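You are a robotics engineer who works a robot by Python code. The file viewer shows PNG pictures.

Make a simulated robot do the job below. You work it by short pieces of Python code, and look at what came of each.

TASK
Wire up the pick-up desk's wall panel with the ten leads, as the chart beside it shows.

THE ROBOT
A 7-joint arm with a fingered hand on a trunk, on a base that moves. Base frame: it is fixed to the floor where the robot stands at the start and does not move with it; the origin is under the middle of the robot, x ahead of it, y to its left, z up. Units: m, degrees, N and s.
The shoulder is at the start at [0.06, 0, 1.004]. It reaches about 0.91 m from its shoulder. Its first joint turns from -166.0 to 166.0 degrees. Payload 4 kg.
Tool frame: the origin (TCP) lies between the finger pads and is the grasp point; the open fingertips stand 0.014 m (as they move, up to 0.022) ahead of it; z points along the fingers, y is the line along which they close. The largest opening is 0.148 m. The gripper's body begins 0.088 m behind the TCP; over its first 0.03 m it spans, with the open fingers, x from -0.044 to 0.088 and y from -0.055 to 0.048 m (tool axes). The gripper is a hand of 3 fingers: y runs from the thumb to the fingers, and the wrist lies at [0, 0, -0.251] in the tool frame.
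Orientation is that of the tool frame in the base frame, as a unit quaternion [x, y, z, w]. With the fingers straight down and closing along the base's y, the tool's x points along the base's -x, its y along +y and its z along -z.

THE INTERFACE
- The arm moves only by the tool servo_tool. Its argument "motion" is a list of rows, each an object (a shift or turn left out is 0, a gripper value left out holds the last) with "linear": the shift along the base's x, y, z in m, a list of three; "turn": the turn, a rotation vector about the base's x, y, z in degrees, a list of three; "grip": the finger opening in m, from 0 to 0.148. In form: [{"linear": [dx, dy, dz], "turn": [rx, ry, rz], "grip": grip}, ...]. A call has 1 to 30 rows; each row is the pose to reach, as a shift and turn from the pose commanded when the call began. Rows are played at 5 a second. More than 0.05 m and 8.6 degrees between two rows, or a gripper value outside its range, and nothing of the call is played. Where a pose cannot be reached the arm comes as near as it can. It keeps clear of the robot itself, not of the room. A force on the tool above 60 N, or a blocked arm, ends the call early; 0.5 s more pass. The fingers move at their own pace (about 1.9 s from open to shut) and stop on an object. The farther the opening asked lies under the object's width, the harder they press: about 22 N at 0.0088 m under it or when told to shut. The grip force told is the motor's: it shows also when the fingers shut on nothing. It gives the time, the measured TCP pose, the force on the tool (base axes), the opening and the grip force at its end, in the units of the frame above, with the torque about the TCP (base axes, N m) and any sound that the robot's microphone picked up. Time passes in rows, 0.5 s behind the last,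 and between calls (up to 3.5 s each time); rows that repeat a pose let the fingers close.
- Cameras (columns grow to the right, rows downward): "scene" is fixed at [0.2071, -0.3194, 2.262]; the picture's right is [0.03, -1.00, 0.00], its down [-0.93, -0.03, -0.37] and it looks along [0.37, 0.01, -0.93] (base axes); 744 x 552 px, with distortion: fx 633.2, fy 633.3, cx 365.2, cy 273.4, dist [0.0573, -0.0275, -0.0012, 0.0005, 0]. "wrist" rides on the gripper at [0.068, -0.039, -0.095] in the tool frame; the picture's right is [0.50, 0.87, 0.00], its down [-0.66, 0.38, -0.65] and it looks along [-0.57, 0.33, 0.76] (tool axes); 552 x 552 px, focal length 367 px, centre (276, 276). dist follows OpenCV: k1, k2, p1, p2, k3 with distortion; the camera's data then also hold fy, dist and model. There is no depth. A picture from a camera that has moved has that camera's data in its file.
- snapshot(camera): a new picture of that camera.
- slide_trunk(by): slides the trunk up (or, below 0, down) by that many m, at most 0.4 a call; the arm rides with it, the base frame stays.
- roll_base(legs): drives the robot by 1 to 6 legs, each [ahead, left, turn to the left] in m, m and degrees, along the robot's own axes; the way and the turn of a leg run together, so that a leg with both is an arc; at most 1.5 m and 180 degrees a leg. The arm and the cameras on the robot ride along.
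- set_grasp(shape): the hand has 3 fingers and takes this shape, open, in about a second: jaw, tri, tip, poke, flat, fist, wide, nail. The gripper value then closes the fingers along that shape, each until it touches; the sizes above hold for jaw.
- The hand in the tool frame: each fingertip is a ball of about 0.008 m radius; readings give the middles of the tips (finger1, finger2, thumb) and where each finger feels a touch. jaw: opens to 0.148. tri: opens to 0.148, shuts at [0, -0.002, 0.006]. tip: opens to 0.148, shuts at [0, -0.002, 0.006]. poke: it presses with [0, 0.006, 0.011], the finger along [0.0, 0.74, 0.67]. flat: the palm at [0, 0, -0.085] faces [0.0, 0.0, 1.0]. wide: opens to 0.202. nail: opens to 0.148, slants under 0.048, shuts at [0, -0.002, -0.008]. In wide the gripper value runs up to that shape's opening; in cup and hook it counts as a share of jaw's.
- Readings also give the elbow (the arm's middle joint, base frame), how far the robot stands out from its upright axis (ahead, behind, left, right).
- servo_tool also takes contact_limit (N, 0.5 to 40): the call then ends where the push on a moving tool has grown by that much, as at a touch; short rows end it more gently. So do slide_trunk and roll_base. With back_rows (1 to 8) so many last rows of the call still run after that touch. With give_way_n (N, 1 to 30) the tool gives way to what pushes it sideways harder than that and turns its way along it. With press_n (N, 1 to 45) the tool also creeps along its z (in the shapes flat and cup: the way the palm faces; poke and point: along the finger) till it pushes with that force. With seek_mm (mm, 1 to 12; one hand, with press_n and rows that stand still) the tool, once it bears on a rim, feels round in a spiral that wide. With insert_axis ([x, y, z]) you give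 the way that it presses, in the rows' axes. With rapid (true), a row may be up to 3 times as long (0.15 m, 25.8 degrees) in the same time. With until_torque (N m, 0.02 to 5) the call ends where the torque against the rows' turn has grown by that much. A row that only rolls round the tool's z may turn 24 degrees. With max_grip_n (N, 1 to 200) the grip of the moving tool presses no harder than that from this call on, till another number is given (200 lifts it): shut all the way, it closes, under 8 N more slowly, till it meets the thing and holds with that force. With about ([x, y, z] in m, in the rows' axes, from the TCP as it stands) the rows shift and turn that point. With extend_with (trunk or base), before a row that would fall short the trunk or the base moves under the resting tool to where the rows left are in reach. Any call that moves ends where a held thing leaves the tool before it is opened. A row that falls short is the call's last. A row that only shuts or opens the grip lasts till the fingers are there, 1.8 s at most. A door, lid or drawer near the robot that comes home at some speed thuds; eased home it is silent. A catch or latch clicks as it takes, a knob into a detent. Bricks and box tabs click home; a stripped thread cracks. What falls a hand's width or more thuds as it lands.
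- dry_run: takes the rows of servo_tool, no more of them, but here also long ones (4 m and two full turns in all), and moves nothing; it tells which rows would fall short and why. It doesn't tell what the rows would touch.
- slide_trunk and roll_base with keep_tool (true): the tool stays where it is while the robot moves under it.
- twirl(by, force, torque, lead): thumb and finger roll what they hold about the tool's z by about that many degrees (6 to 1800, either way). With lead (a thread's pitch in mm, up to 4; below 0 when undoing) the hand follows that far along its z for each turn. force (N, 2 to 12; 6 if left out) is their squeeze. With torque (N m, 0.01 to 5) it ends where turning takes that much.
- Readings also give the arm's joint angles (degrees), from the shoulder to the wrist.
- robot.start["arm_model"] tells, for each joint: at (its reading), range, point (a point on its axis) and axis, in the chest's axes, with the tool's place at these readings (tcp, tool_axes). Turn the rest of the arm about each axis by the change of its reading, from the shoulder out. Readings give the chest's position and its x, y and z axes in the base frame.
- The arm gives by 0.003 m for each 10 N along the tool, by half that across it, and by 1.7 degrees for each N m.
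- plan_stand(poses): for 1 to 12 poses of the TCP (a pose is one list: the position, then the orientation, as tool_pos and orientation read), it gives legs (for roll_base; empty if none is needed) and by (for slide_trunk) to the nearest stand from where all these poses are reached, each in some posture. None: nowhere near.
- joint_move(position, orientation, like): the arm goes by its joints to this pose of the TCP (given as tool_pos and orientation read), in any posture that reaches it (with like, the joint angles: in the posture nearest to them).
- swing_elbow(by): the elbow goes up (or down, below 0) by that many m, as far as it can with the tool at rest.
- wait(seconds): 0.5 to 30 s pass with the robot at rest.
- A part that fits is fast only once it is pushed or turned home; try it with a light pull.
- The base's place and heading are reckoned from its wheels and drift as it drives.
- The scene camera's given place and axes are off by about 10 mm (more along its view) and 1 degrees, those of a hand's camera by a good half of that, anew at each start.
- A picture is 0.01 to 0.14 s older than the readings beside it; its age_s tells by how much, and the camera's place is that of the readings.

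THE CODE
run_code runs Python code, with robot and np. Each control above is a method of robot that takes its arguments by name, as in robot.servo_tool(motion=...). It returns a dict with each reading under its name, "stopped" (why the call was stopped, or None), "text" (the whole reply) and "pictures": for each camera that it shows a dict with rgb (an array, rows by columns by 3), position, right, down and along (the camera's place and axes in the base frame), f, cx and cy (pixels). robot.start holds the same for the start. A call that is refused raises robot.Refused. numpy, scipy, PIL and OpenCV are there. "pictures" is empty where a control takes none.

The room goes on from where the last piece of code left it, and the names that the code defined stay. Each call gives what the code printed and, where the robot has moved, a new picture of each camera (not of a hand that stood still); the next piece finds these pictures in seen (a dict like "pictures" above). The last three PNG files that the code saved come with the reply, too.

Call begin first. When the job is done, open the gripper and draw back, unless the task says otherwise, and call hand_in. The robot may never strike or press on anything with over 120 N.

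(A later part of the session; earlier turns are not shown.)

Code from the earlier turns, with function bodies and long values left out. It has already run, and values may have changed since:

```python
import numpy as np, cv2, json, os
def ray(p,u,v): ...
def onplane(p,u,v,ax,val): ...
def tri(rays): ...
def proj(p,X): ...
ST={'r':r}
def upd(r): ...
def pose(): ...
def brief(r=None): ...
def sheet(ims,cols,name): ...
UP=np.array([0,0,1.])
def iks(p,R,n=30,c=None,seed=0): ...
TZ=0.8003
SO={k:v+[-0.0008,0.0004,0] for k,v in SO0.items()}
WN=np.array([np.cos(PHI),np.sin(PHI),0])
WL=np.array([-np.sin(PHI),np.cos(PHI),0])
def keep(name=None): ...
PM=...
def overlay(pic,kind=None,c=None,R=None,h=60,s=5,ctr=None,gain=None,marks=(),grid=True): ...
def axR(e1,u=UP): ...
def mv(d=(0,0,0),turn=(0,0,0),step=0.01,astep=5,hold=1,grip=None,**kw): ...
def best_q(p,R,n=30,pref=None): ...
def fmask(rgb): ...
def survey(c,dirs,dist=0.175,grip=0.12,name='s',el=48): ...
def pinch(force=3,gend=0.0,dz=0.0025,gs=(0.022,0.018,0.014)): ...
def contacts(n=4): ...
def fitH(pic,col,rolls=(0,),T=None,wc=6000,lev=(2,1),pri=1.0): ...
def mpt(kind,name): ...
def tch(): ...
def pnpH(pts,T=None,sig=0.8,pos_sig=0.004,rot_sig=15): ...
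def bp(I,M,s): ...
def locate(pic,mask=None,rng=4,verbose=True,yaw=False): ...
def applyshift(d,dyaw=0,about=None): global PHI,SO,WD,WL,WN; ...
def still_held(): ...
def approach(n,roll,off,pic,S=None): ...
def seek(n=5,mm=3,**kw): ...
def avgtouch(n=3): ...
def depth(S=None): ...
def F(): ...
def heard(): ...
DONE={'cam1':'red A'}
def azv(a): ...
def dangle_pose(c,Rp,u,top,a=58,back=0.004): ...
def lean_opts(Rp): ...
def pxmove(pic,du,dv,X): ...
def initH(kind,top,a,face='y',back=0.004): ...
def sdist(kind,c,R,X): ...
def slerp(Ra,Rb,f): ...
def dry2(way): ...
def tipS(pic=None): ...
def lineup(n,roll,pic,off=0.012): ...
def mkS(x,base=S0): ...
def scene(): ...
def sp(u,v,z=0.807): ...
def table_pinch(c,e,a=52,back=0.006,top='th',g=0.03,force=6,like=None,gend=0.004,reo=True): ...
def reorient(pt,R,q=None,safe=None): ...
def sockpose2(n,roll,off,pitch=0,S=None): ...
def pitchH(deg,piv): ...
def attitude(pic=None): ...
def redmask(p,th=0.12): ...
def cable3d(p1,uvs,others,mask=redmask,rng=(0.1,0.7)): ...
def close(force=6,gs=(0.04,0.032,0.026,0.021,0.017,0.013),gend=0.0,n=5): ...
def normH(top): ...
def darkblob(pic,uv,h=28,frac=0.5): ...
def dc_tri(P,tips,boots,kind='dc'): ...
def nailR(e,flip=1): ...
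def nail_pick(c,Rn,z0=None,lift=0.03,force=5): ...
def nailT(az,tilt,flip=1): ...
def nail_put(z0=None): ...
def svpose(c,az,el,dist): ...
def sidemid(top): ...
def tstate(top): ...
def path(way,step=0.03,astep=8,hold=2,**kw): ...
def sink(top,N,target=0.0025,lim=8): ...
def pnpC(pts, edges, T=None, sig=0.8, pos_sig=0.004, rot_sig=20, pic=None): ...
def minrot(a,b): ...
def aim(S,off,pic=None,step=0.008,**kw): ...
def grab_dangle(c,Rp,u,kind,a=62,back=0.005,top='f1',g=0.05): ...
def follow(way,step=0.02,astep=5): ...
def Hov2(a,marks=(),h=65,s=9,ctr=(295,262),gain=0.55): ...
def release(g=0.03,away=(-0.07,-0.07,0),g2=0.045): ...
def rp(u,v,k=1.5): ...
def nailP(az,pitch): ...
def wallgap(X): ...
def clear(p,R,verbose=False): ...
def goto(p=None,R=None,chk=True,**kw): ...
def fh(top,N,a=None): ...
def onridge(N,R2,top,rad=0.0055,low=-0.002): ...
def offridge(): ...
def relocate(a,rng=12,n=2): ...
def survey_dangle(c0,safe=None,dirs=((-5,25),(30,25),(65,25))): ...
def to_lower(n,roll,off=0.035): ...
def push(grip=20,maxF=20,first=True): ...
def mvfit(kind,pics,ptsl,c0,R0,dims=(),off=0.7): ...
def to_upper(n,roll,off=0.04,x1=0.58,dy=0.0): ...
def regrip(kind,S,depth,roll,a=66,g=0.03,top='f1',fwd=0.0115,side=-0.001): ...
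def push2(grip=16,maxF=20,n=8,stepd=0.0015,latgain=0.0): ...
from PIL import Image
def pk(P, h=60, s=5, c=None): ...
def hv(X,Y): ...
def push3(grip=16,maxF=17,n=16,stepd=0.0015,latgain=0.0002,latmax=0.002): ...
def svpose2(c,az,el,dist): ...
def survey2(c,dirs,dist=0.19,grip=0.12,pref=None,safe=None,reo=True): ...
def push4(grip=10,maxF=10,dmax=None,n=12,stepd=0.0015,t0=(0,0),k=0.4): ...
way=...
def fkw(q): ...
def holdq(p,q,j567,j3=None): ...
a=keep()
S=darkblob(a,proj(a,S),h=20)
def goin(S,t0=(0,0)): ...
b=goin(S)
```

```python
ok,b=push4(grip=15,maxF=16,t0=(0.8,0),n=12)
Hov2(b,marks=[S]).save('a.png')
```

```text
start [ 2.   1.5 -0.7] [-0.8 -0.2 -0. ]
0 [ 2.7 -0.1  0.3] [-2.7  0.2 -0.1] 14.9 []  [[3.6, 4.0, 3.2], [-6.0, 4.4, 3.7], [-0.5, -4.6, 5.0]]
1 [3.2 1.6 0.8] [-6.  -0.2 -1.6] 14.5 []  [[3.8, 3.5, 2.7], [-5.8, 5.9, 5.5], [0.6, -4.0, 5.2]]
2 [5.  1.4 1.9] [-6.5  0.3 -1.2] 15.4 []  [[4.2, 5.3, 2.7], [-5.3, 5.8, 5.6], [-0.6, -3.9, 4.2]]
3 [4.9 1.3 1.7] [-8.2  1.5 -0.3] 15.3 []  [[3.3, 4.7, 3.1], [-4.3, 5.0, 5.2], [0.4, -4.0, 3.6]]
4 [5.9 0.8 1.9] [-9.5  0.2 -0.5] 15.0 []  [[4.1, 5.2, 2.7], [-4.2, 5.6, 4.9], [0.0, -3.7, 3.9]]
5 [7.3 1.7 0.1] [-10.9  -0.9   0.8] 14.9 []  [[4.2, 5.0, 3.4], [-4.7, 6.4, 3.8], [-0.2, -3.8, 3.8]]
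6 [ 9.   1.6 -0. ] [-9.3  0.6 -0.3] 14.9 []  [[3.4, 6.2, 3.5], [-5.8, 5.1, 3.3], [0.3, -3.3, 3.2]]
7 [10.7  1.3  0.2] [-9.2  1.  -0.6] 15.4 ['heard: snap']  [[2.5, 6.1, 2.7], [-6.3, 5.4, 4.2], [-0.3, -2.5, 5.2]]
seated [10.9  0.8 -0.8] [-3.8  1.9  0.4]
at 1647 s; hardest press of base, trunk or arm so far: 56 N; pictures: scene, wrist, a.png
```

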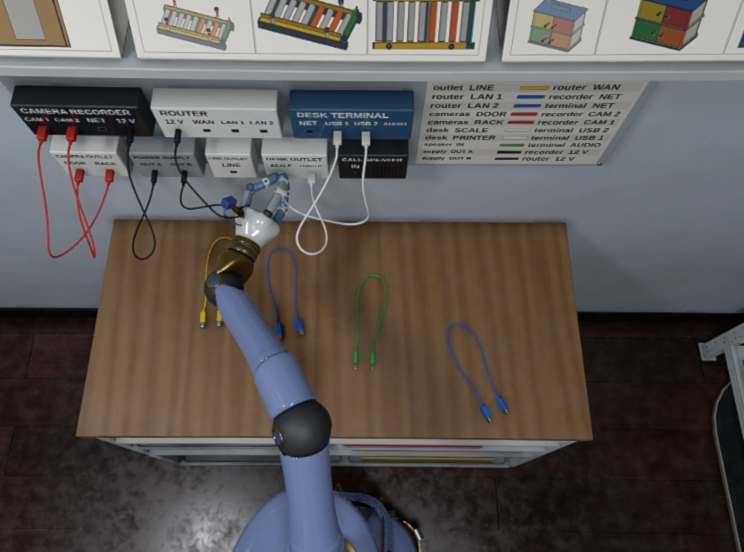

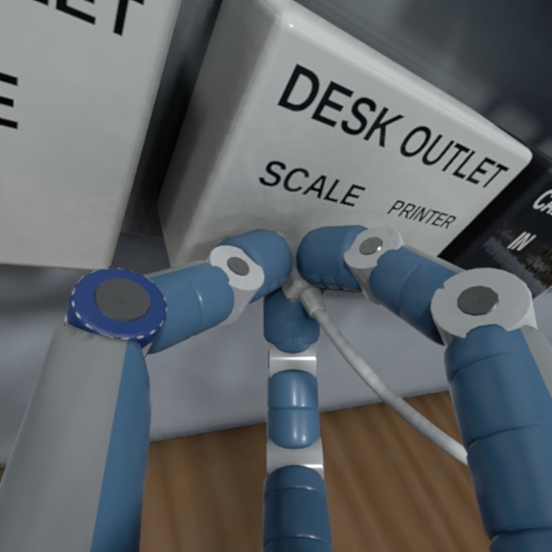

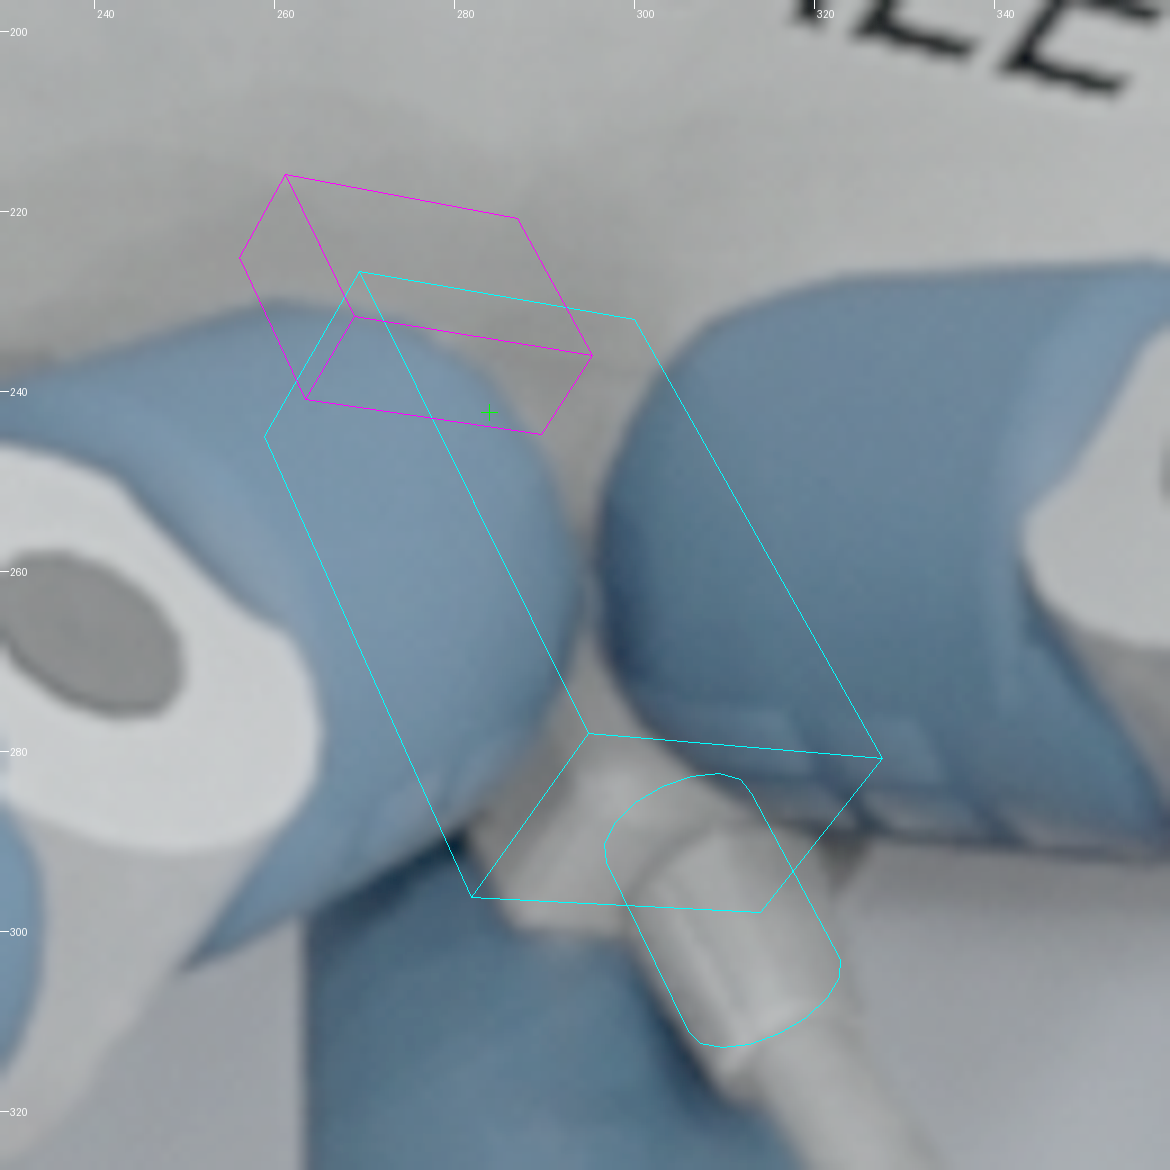

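```python
def seat(maxF=10,n=4):
    for i in range(n):
        r=mv(WN*0.0015,hold=1);print(tipS().round(1),F(),heard())
        if F()[0]<-maxF: break
    mv(WN*min(-0.001,F()[0]*0.0004),step=0.0025,hold=1);print('eased',F())
seat(9);DONE['scale']='w1'
j,k=release(g=0.024,away=(-0.04,0.03,-0.03),g2=0.04)
r=mv([-0.08,0.0,-0.06],step=0.015,contact_limit=3);print(r['stopped'])
Rs=axR(WN,UP)
sheet([overlay(x,'usb',SO[n]-WN*0.0125,Rs,h=60,s=5) for x,n in ((j,'scale'),(k,'scale'),(k,'printer'))],3,'a.png')
```

```text
[11.2  1.  -0.6] [-5.9  0.9 -2.4] []
[11.4  0.6 -0.2] [-9.4  0.4 -1.3] []
eased [-2.6  1.1  0.6]
open [-0.5  0.1 -0.2] None
withdrawn None []
None
at 1660 s; hardest press of base, trunk or arm so far: 56 N; pictures: scene, wrist, a.png
```

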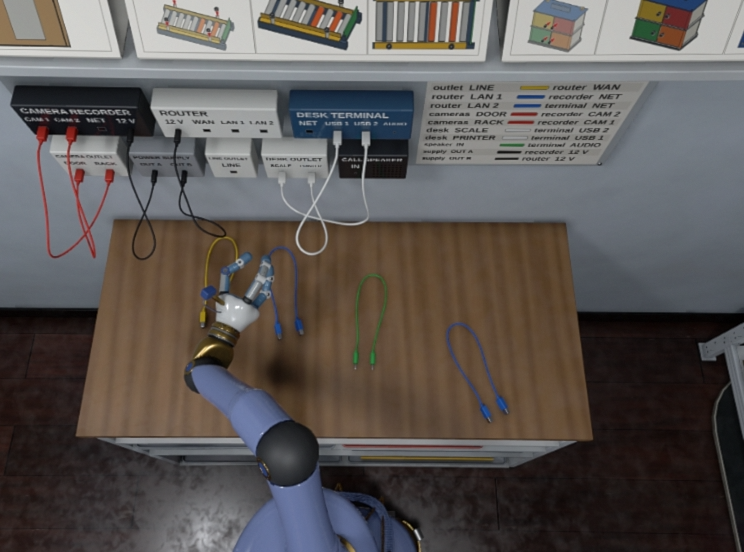

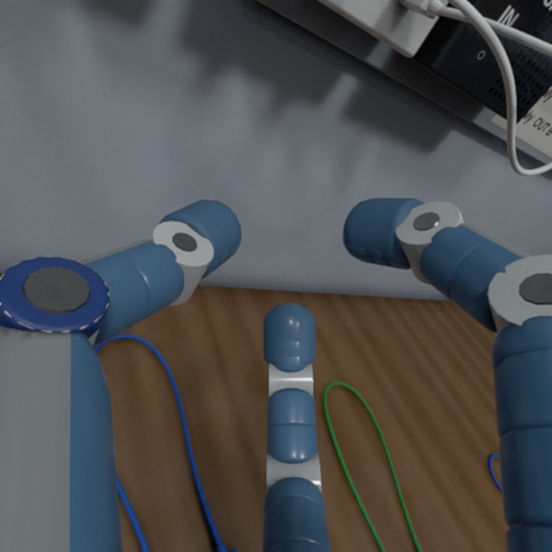

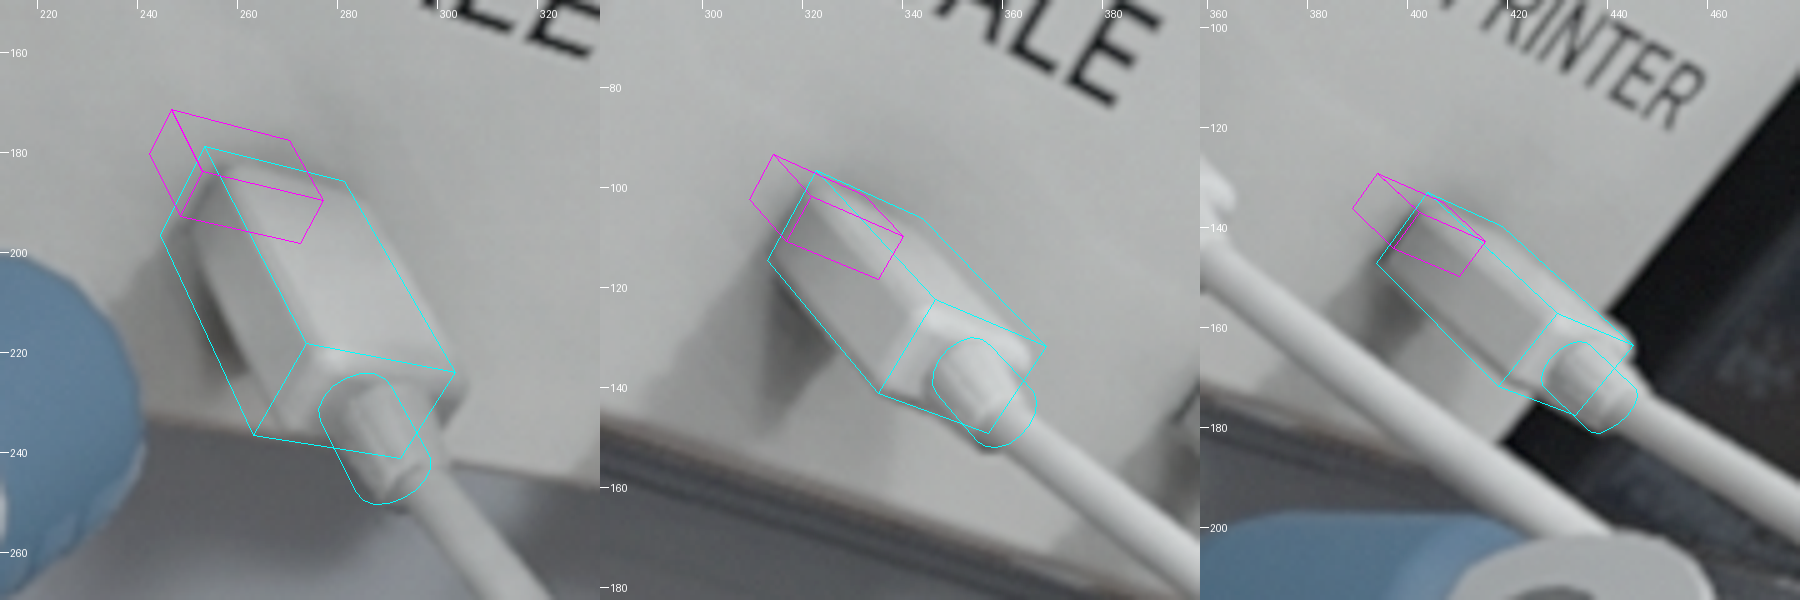

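```python
sc=scene();g1=onplane(sc,356,357,2,TZ+0.005);g2=onplane(sc,373,357,2,TZ+0.005);print(g1,g2)
gm=(g1+g2)/2
p,R=pose();goto([0.60,-0.08,1.02],R,grip=0.1)
p,R=svpose(gm,-45,48,0.19);q=best_q(p,R,pref=[0,30,0,100,0,50,-30]);print(q)
reorient(p,R,q,safe=[0.55,-0.22,0.98])
P=survey(gm,[-45,0,45],dist=0.19,grip=0.11);brief()
sheet([overlay(p,ctr=proj(p,gm),h=80,s=4) for p in P],3,'a.png')
```

```text
[ 0.5714 -0.2437  0.8053] [ 0.5735 -0.2839  0.8053]
[  3.3148  17.9977   2.8346 109.2434  -2.0006  52.2578 -12.6395]
J [4.7, 11.7, 5.6, 95.1, -2.0, 72.6, -11.8] 
stop None pos [0.5359, -0.2933, 0.8597] q [-0.134, 0.991, 0.004, 0.011] F [-0.6, -0.3, -1.7] gap 0.1078 gf 0.0 J [25.1, 17.8, 16.8, 110.3, -5.6, 51.8, -108.9]
at 1672 s; hardest press of base, trunk or arm so far: 56 N; pictures: scene, wrist, a.png
```

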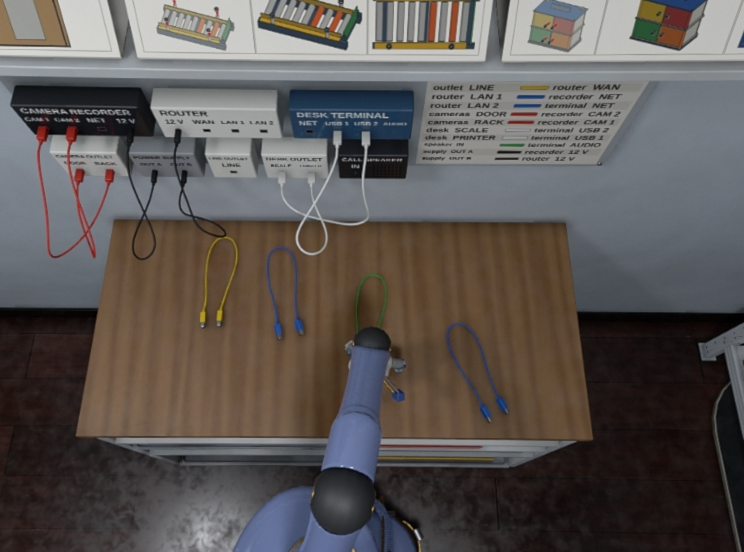

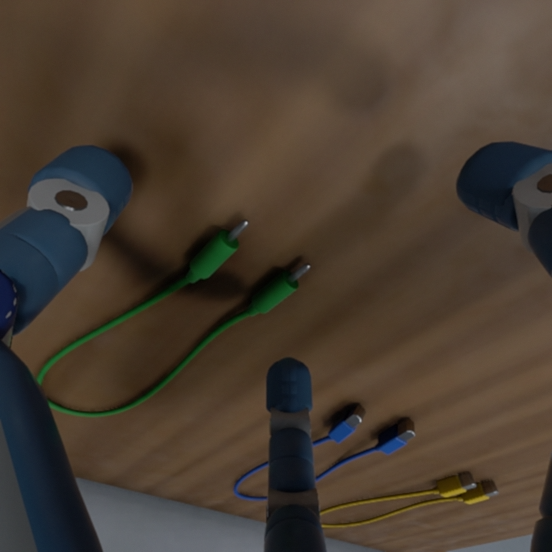

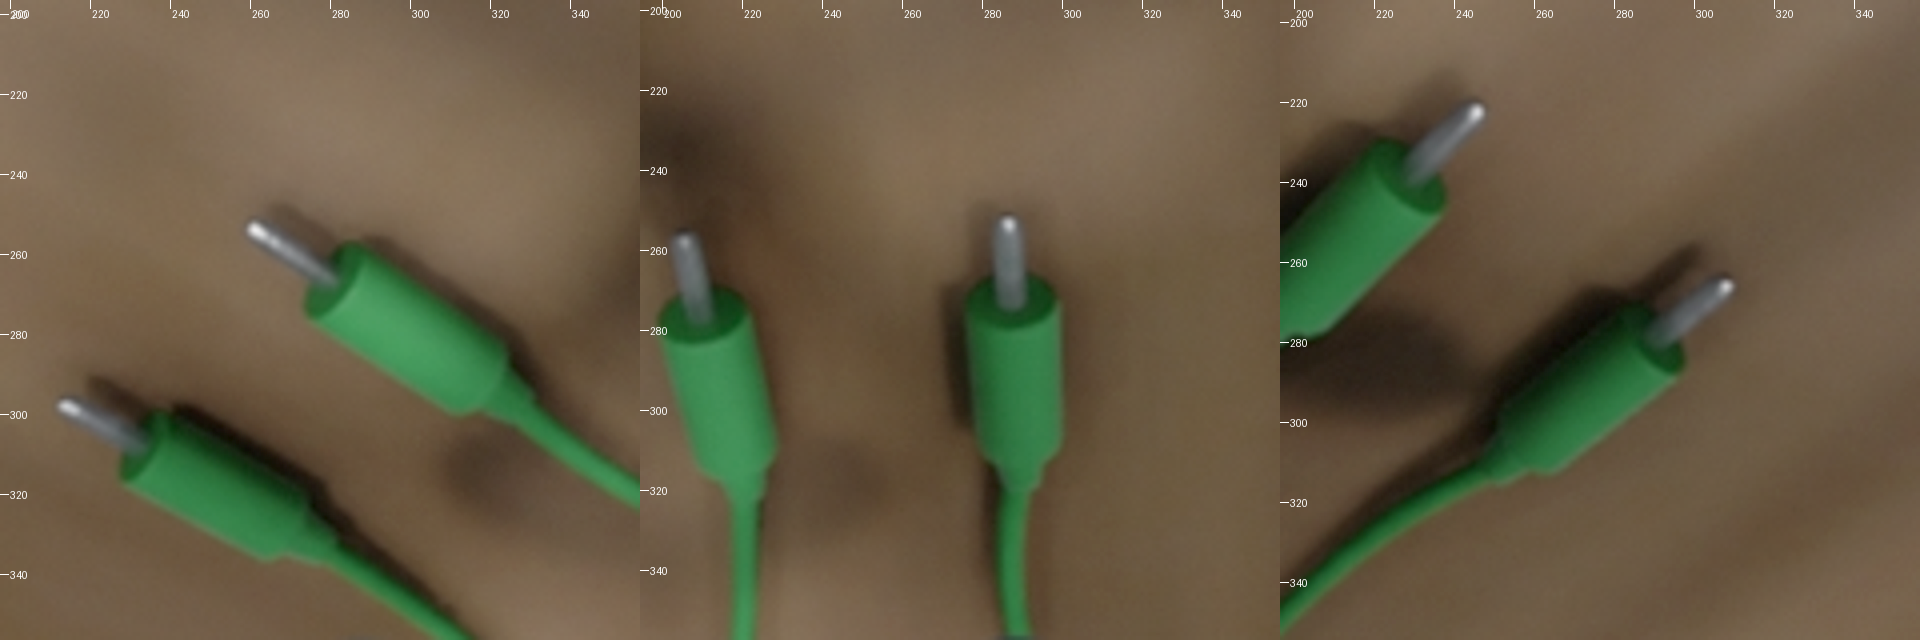

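```python
f=pk(P,h=80,s=4,c=gm)
tips=[f(0,258,231),f(1,1009,226),f(2,1724,288)];fr=[f(0,334,281),f(1,1012,300),f(2,1653,340)];bo=[f(0,524,412),f(1,1018,487),f(2,1488,472)]
A_,B_,C_=[tri([ray(p,*t) for p,t in zip(P,x)])[0] for x in (tips,fr,bo)];print(A_,B_,C_,np.linalg.norm(A_-B_),np.linalg.norm(B_-C_))
print('dia',(1060-967)/4/367*np.linalg.norm(P[1]['position']-B_),(1026-994)/4/367*np.linalg.norm(P[1]['position']-B_))
PM['jack']={'L':0.025,'W':0.011,'H':0.011,'Ln':0.014,'Wn':0.0036,'Hn':0.0036,'Lb':0.008,'Db':0.006,'rnd':True}
c,e=dc_tri(P,tips,bo,'jack');print(c,e)
sheet([overlay(p,'jack',c,axR(e),ctr=proj(p,gm),h=80,s=4) for p in P],3,'a.png')
for fl in (1,-1):
  for az in (180,90,0,-90):
    L=iks(np.array([0.57,-0.24,0.82]),nailR(azv(az),fl));print(fl,az,[l[1].round(0).tolist() for l in L if abs(l[1][2])<25 and abs(l[1][4])<60][:1])
```

```text
[ 0.556  -0.2578  0.8065] [ 0.5687 -0.2572  0.8058] [ 0.6035 -0.2554  0.8063] 0.012772794058254275 0.03479425510815918
dia 0.011870360658703408 0.004084425172887193
tip [ 0.556  -0.2578  0.8065] boot [ 0.6035 -0.2554  0.8063] len 0.0475 err [0.0003 0.0004 0.0007] [0.0003 0.0002 0.0004] az -177.1
[ 0.5818 -0.2565  0.8064] [-0.9987 -0.0504  0.0033]
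1 180 [[4.0, 26.0, 1.0, 105.0, -1.0, 49.0, -90.0]]
1 90 [[-10.0, 26.0, -16.0, 105.0, 9.0, 50.0, -8.0]]
1 0 [[-9.0, 26.0, -15.0, 105.0, 8.0, 49.0, 82.0]]
1 -90 [[-12.0, 27.0, -19.0, 105.0, 11.0, 50.0, 170.0]]
-1 180 [[-9.0, 26.0, -15.0, 105.0, 8.0, 49.0, 82.0]]
-1 90 [[-12.0, 27.0, -19.0, 105.0, 11.0, 50.0, 170.0]]
-1 0 [[4.0, 26.0, 1.0, 105.0, -1.0, 49.0, -90.0]]
-1 -90 [[-10.0, 26.0, -16.0, 105.0, 9.0, 50.0, -8.0]]
at 1672 s; hardest press of base, trunk or arm so far: 56 N; pictures: a.png
```

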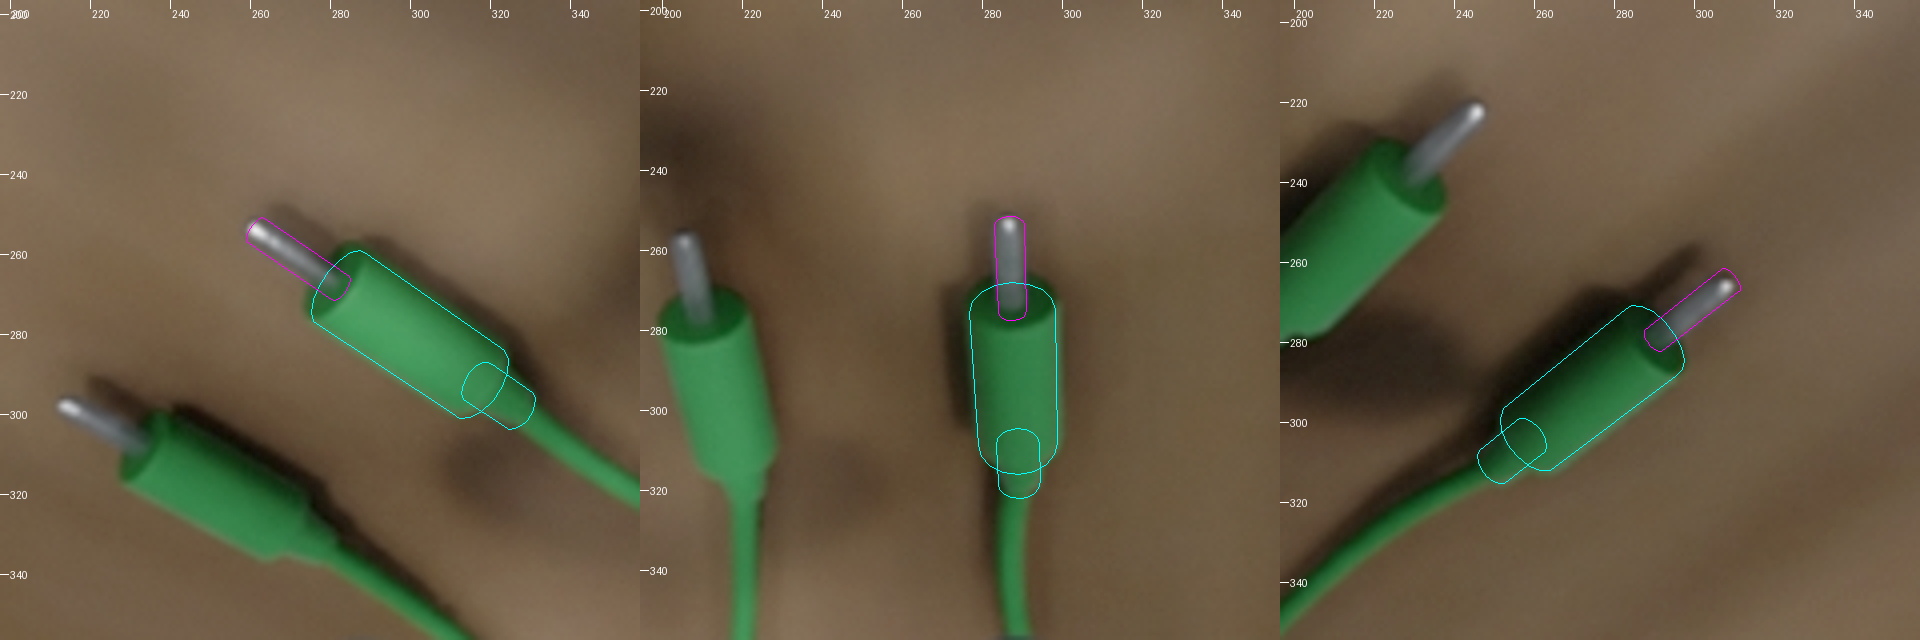

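```python
PM['jack'].update(W=0.0115,H=0.0115)
Rn=nailR(e)
goto([c[0],c[1],0.89],Rn,grip=0.05)
upd(robot.set_grasp(shape='nail'));upd(robot.servo_tool(motion=[{'grip':0.022}]*6,max_grip_n=200))
i1,i2,i3=nail_pick(c,Rn)
sheet([overlay(x,h=80,s=4,ctr=(290,270),gain=0.6) for x in (i1,i2,i3)],3,'a.png');brief()
```

```text
z 0.006358413141376862 None
tips [[0.0158, 0.0107, -0.0092], [-0.0161, 0.0086, -0.0079], [-0.0008, -0.0192, -0.0077]] touch [None, None, [-0.0001, -0.0428, -0.0063]] gap 0.0226 gf 0.1 F [-0.6, -0.3, 2.6] [-0.32, -0.23, 1.67] stop None
z 0.005499999999999949
tips [[0.011, 0.0083, -0.0085], [-0.0118, 0.0066, -0.0086], [0.0, -0.0159, -0.0091]] touch [[0.0094, 0.0021, -0.0019], [-0.0089, 0.0007, -0.0028], [0.0042, -0.0103, -0.0019]] gap 0.015 gf 5.5 F [0.0, 1.1, 3.5] [0.07, 0.33, 2.02] stop None
z 0.0029000000000000137
tips [[0.0109, 0.0064, -0.0092], [-0.0118, 0.0066, -0.0086], [0.0, -0.0159, -0.0091]] touch [[0.009, 0.0007, -0.0023], [-0.0088, 0.0, -0.0018], [0.0043, -0.0116, -0.0019]] gap 0.0149 gf 4.5 F [0.5, 0.5, -0.4] None stop None
stop None pos [0.5813, -0.253, 0.8321] q [-0.022, 1.0, -0.001, -0.001] F [0.5, 0.5, -0.4] gap 0.0149 gf 4.5 J [14.9, 26.7, 13.2, 101.7, -7.4, 52.6, -88.9]
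at 1686 s; hardest press of base, trunk or arm so far: 56 N; pictures: scene, wrist, a.png
```

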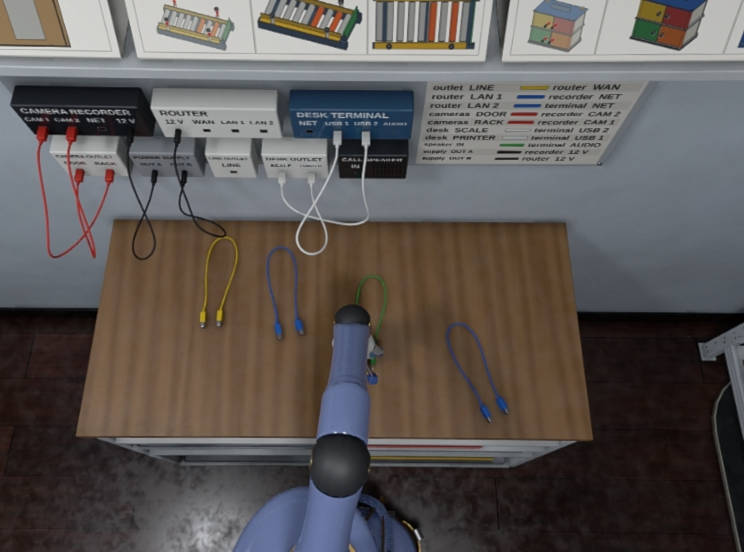

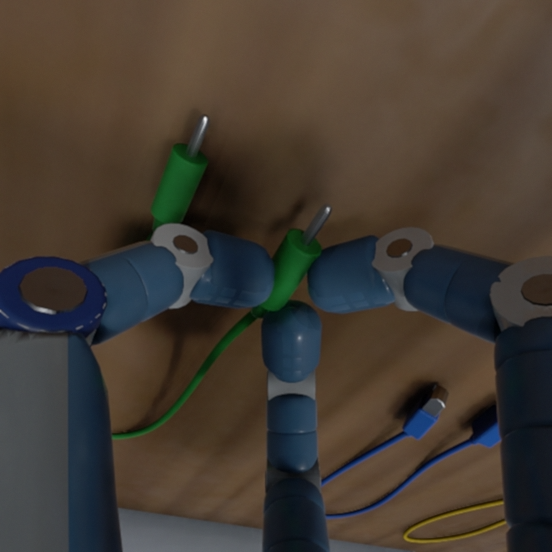

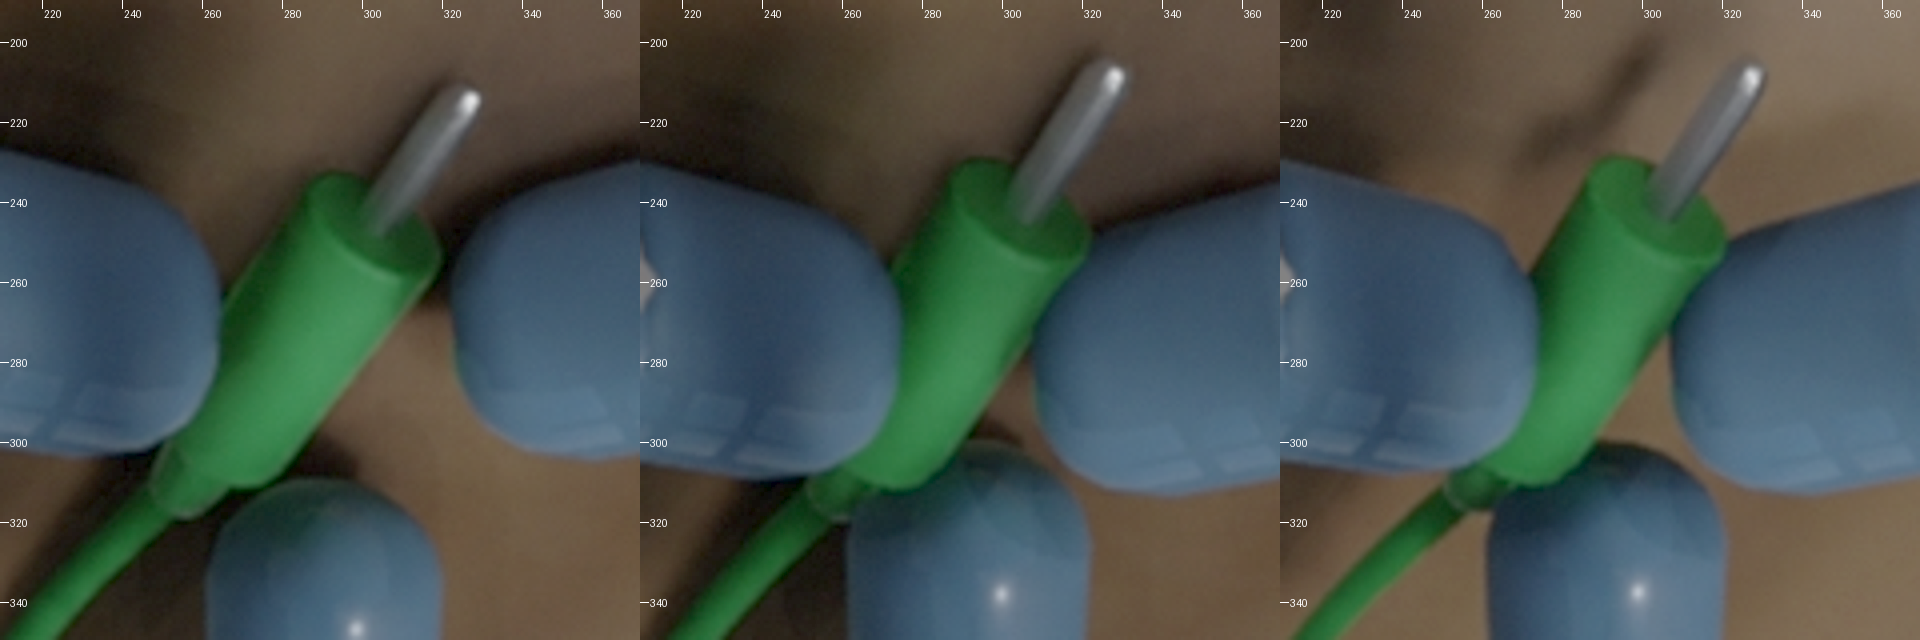

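```python
def held(): 
    print([np.round(t*1000,1).tolist() for t in tch()],ST['r']['finger_gap'],ST['r']['gripper_force'],ST['r']['joint angles']);return len(tch())>=2
goto([0.58,-0.28,0.95],nailR(azv(175)),step=0.02);held()
upd(robot.slide_trunk(by=0.17));held()
way=[(np.array([0.53,-0.32,1.22]),nailR(azv(140))),(np.array([0.50,-0.33,1.33]),nailR(azv(95)))]
print(dry2(way));follow(way,step=0.02,astep=5);held()
```

```text
[[8.9, 1.0, -2.0], [-9.6, -0.5, -3.1], [4.3, -11.4, -1.9]] 0.0149 5.3 [17.6, 18.7, 12.3, 90.9, -4.1, 70.5, -87.7]
[[9.7, 1.3, -1.8], [4.7, -8.5, -1.7]] 0.0135 2.7 [17.6, 18.9, 12.5, 90.8, -4.2, 70.6, -87.6]
every row is in reach
[[9.9, 1.3, -2.1], [5.0, -8.5, -1.6]] 2.8 0.0122 [ 0.1 -0.7 -0.1]
[[10.2, 0.5, -2.1], [5.3, -8.7, -0.8]] 3.3 0.0122 [ 0.6 -0.7  0.6]
[[10.2, 0.5, -2.1], [5.3, -8.7, -0.8]] 0.0122 3.3 [17.8, 8.9, 1.8, 66.1, -0.4, 105.1, -19.5]
at 1695 s; hardest press of base, trunk or arm so far: 56 N; pictures: scene, wrist
```

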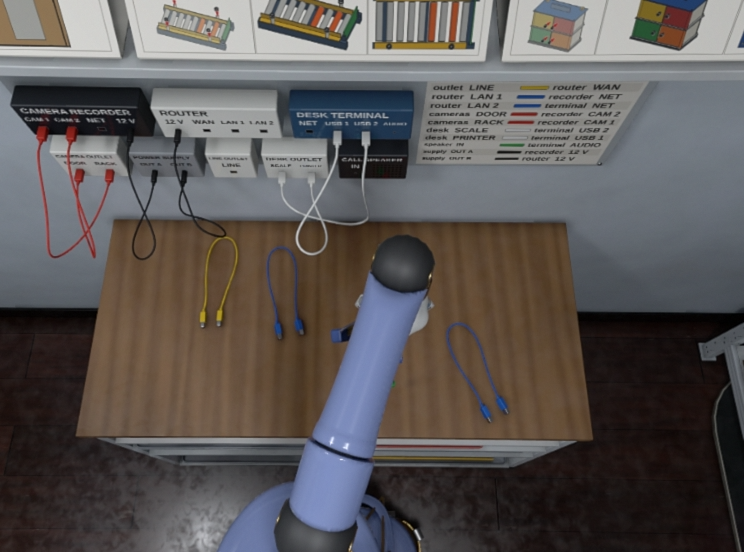

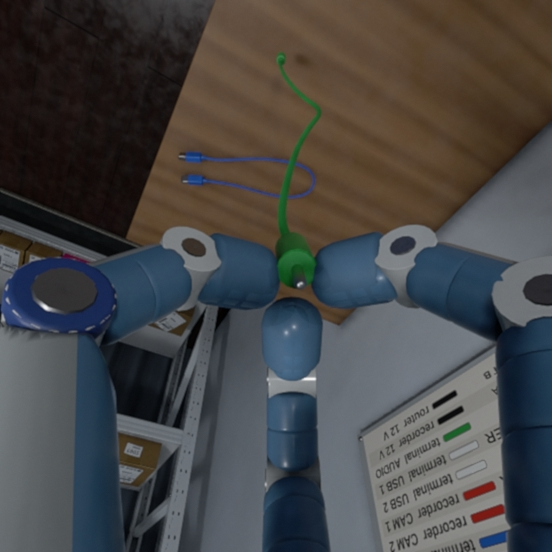

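```python
way=[(np.array([0.49,-0.31,1.27]),nailR(azv(80))),(np.array([0.47,-0.22,1.12]),nailR(azv(65))),(np.array([0.46,-0.10,0.98]),nailR(azv(55))),(np.array([0.46,0.0,0.89]),nailR(azv(40)))]
print(dry2(way));follow(way,step=0.02,astep=5);held()
```

```text
every row is in reach
[[10.0, 1.2, -0.7], [5.4, -9.0, -2.7]] 3.2 0.0116 [-0.7  0.1  0. ]
[[10.8, 1.3, -1.2], [5.0, -8.2, -1.0]] 2.8 0.011 [ 0.6 -0.3 -0.1]
[[11.9, 1.1, -0.7], [5.1, -10.0, -0.6]] 2.5 0.011 [0.4 1.1 0.1]
[[10.3, 1.3, -0.7], [4.5, -9.3, -0.9]] 2.6 0.011 [ 0.6 -0.8 -0.1]
[[10.3, 1.3, -0.7], [4.5, -9.3, -0.9]] 0.011 2.6 [-25.6, 32.7, 8.3, 116.8, -8.9, 30.7, 92.5]
at 1704 s; hardest press of base, trunk or arm so far: 56 N; pictures: scene, wrist
```

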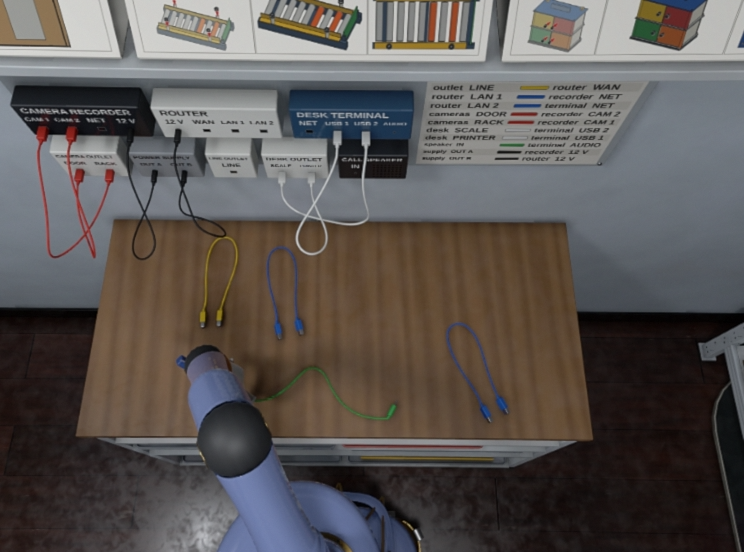

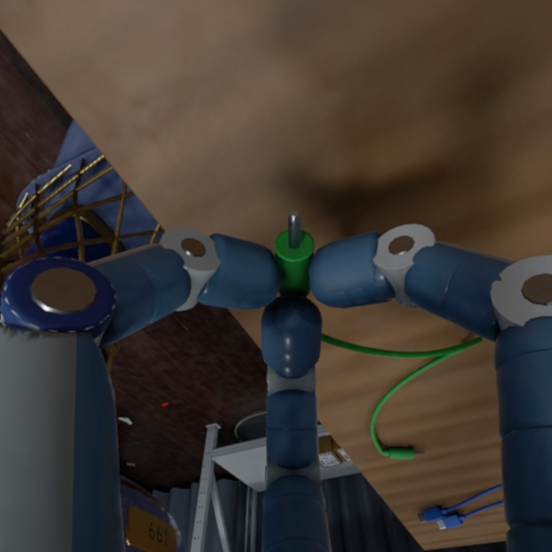

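```python
sc=scene();yR=onplane(sc,219.5,317,2,TZ+0.007);yL=onplane(sc,203,318,2,TZ+0.007);print(yR,yL)
way=[(np.array([0.455,0.06,0.85]),nailR(azv(25))),(np.array([0.48,0.10,0.83]),nailR(azv(0))),(np.array([0.53,0.095,0.82]),nailR(azv(-25))),(np.array([0.575,0.078,0.818]),nailR(azv(-35)))]
print(dry2(way));follow(way,step=0.015,astep=5);held()
```

```text
[0.6529 0.0908 0.8073] [0.6484 0.1299 0.8073]
every row is in reach
[[11.7, 1.6, -0.7], [5.1, -9.5, -1.8]] 3.1 0.011 [-0.5 -0.2 -0.1]
[[10.7, 1.0, -1.4], [5.3, -8.8, -0.7]] 2.9 0.011 [-0.7  0.1 -0.1]
[[10.3, 1.2, -1.2], [5.1, -10.3, -0.8]] 3.1 0.0107 [ 0.3 -0.1 -0.2]
[[11.2, 0.7, -0.3], [4.8, -9.0, -0.7]] 3.3 0.0106 [-0.2  0.4 -0.3]
[[11.2, 0.7, -0.3], [4.8, -9.0, -0.7]] 0.0106 3.3 [-38.0, 58.4, -9.2, 79.4, 12.1, 43.3, 151.7]
at 1710 s; hardest press of base, trunk or arm so far: 56 N; pictures: scene, wrist
```

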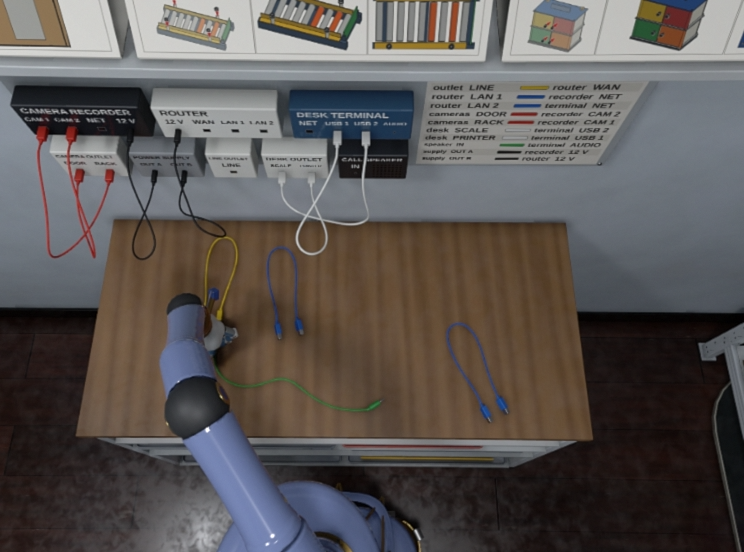

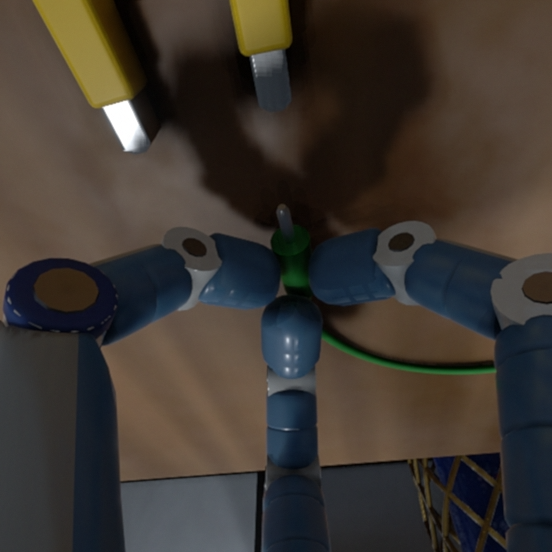

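```python
i=nail_put();a=keep();upd(robot.set_grasp(shape='jaw'));brief()
r=upd(robot.servo_tool(motion=[{'grip':0.1}]*3,max_grip_n=200))
Image.fromarray(np.hstack([i['rgb'],a['rgb']])).save('a.png')
```

```text
z 0.009000000000000008
stop None pos [0.575, 0.0771, 0.8693] q [0.953, -0.302, -0.004, 0.0] F [-0.2, 0.1, 1.1] gap 0.1418 gf 0.1 J [-38.9, 52.6, -10.6, 80.7, 11.8, 48.0, 151.8]
at 1718 s; hardest press of base, trunk or arm so far: 56 N; pictures: scene, wrist, a.png
```

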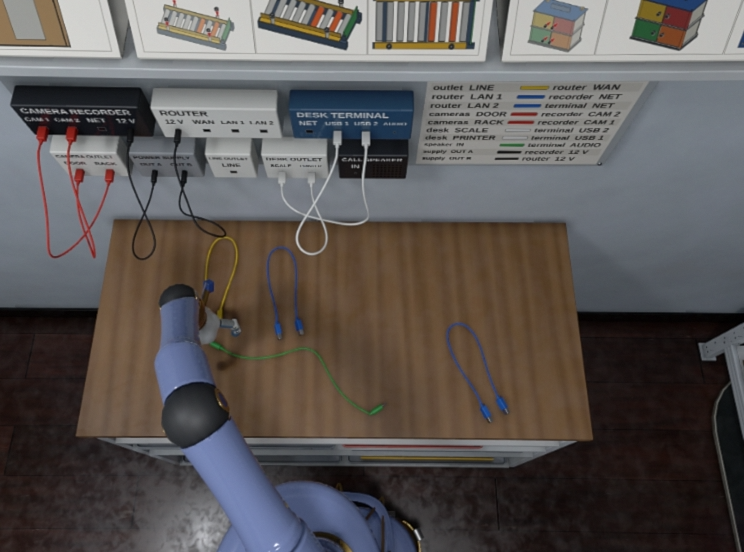

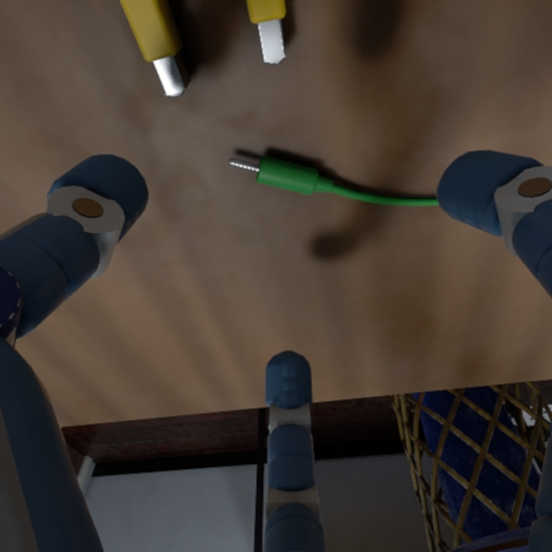

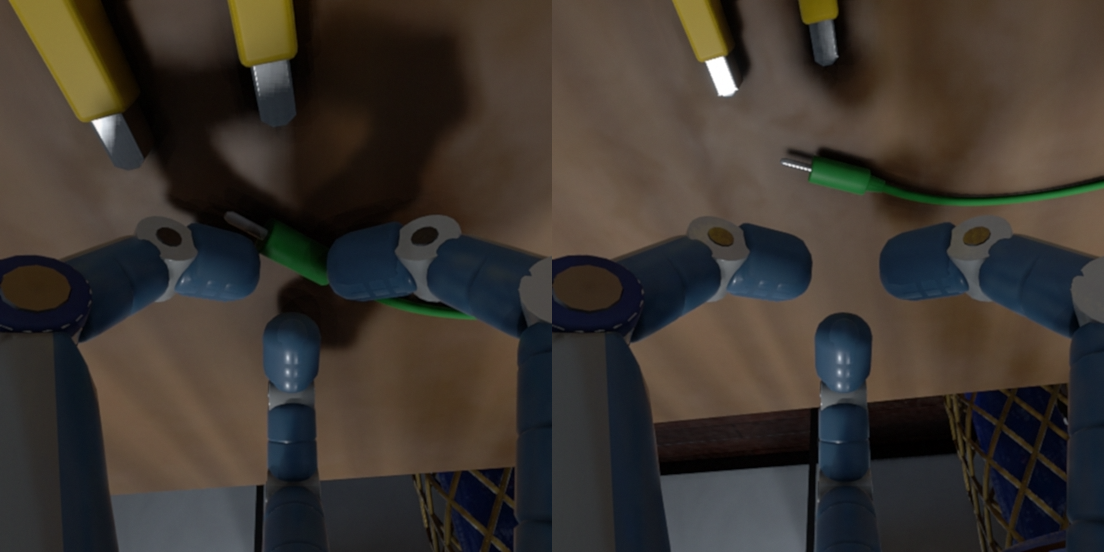

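```python
gm=np.array([0.62,0.088,0.807])
goto([0.57,0.07,0.92],nailR(azv(45)));goto([0.57,0.07,0.92],nailR(azv(110)))
P=survey(gm,[-45,0,50],dist=0.20,grip=0.11);brief()
sheet([overlay(p,ctr=proj(p,gm),h=105,s=3) for p in P],3,'a.png')
```

```text
stop None pos [0.5822, 0.0507, 0.8697] q [-0.177, 0.984, 0.004, 0.006] F [-0.3, 0.3, 0.1] gap 0.1069 gf 0.1 J [-4.5, 57.6, 39.6, 85.0, -42.7, 52.2, -51.0]
at 1730 s; hardest press of base, trunk or arm so far: 56 N; pictures: scene, wrist, a.png
```

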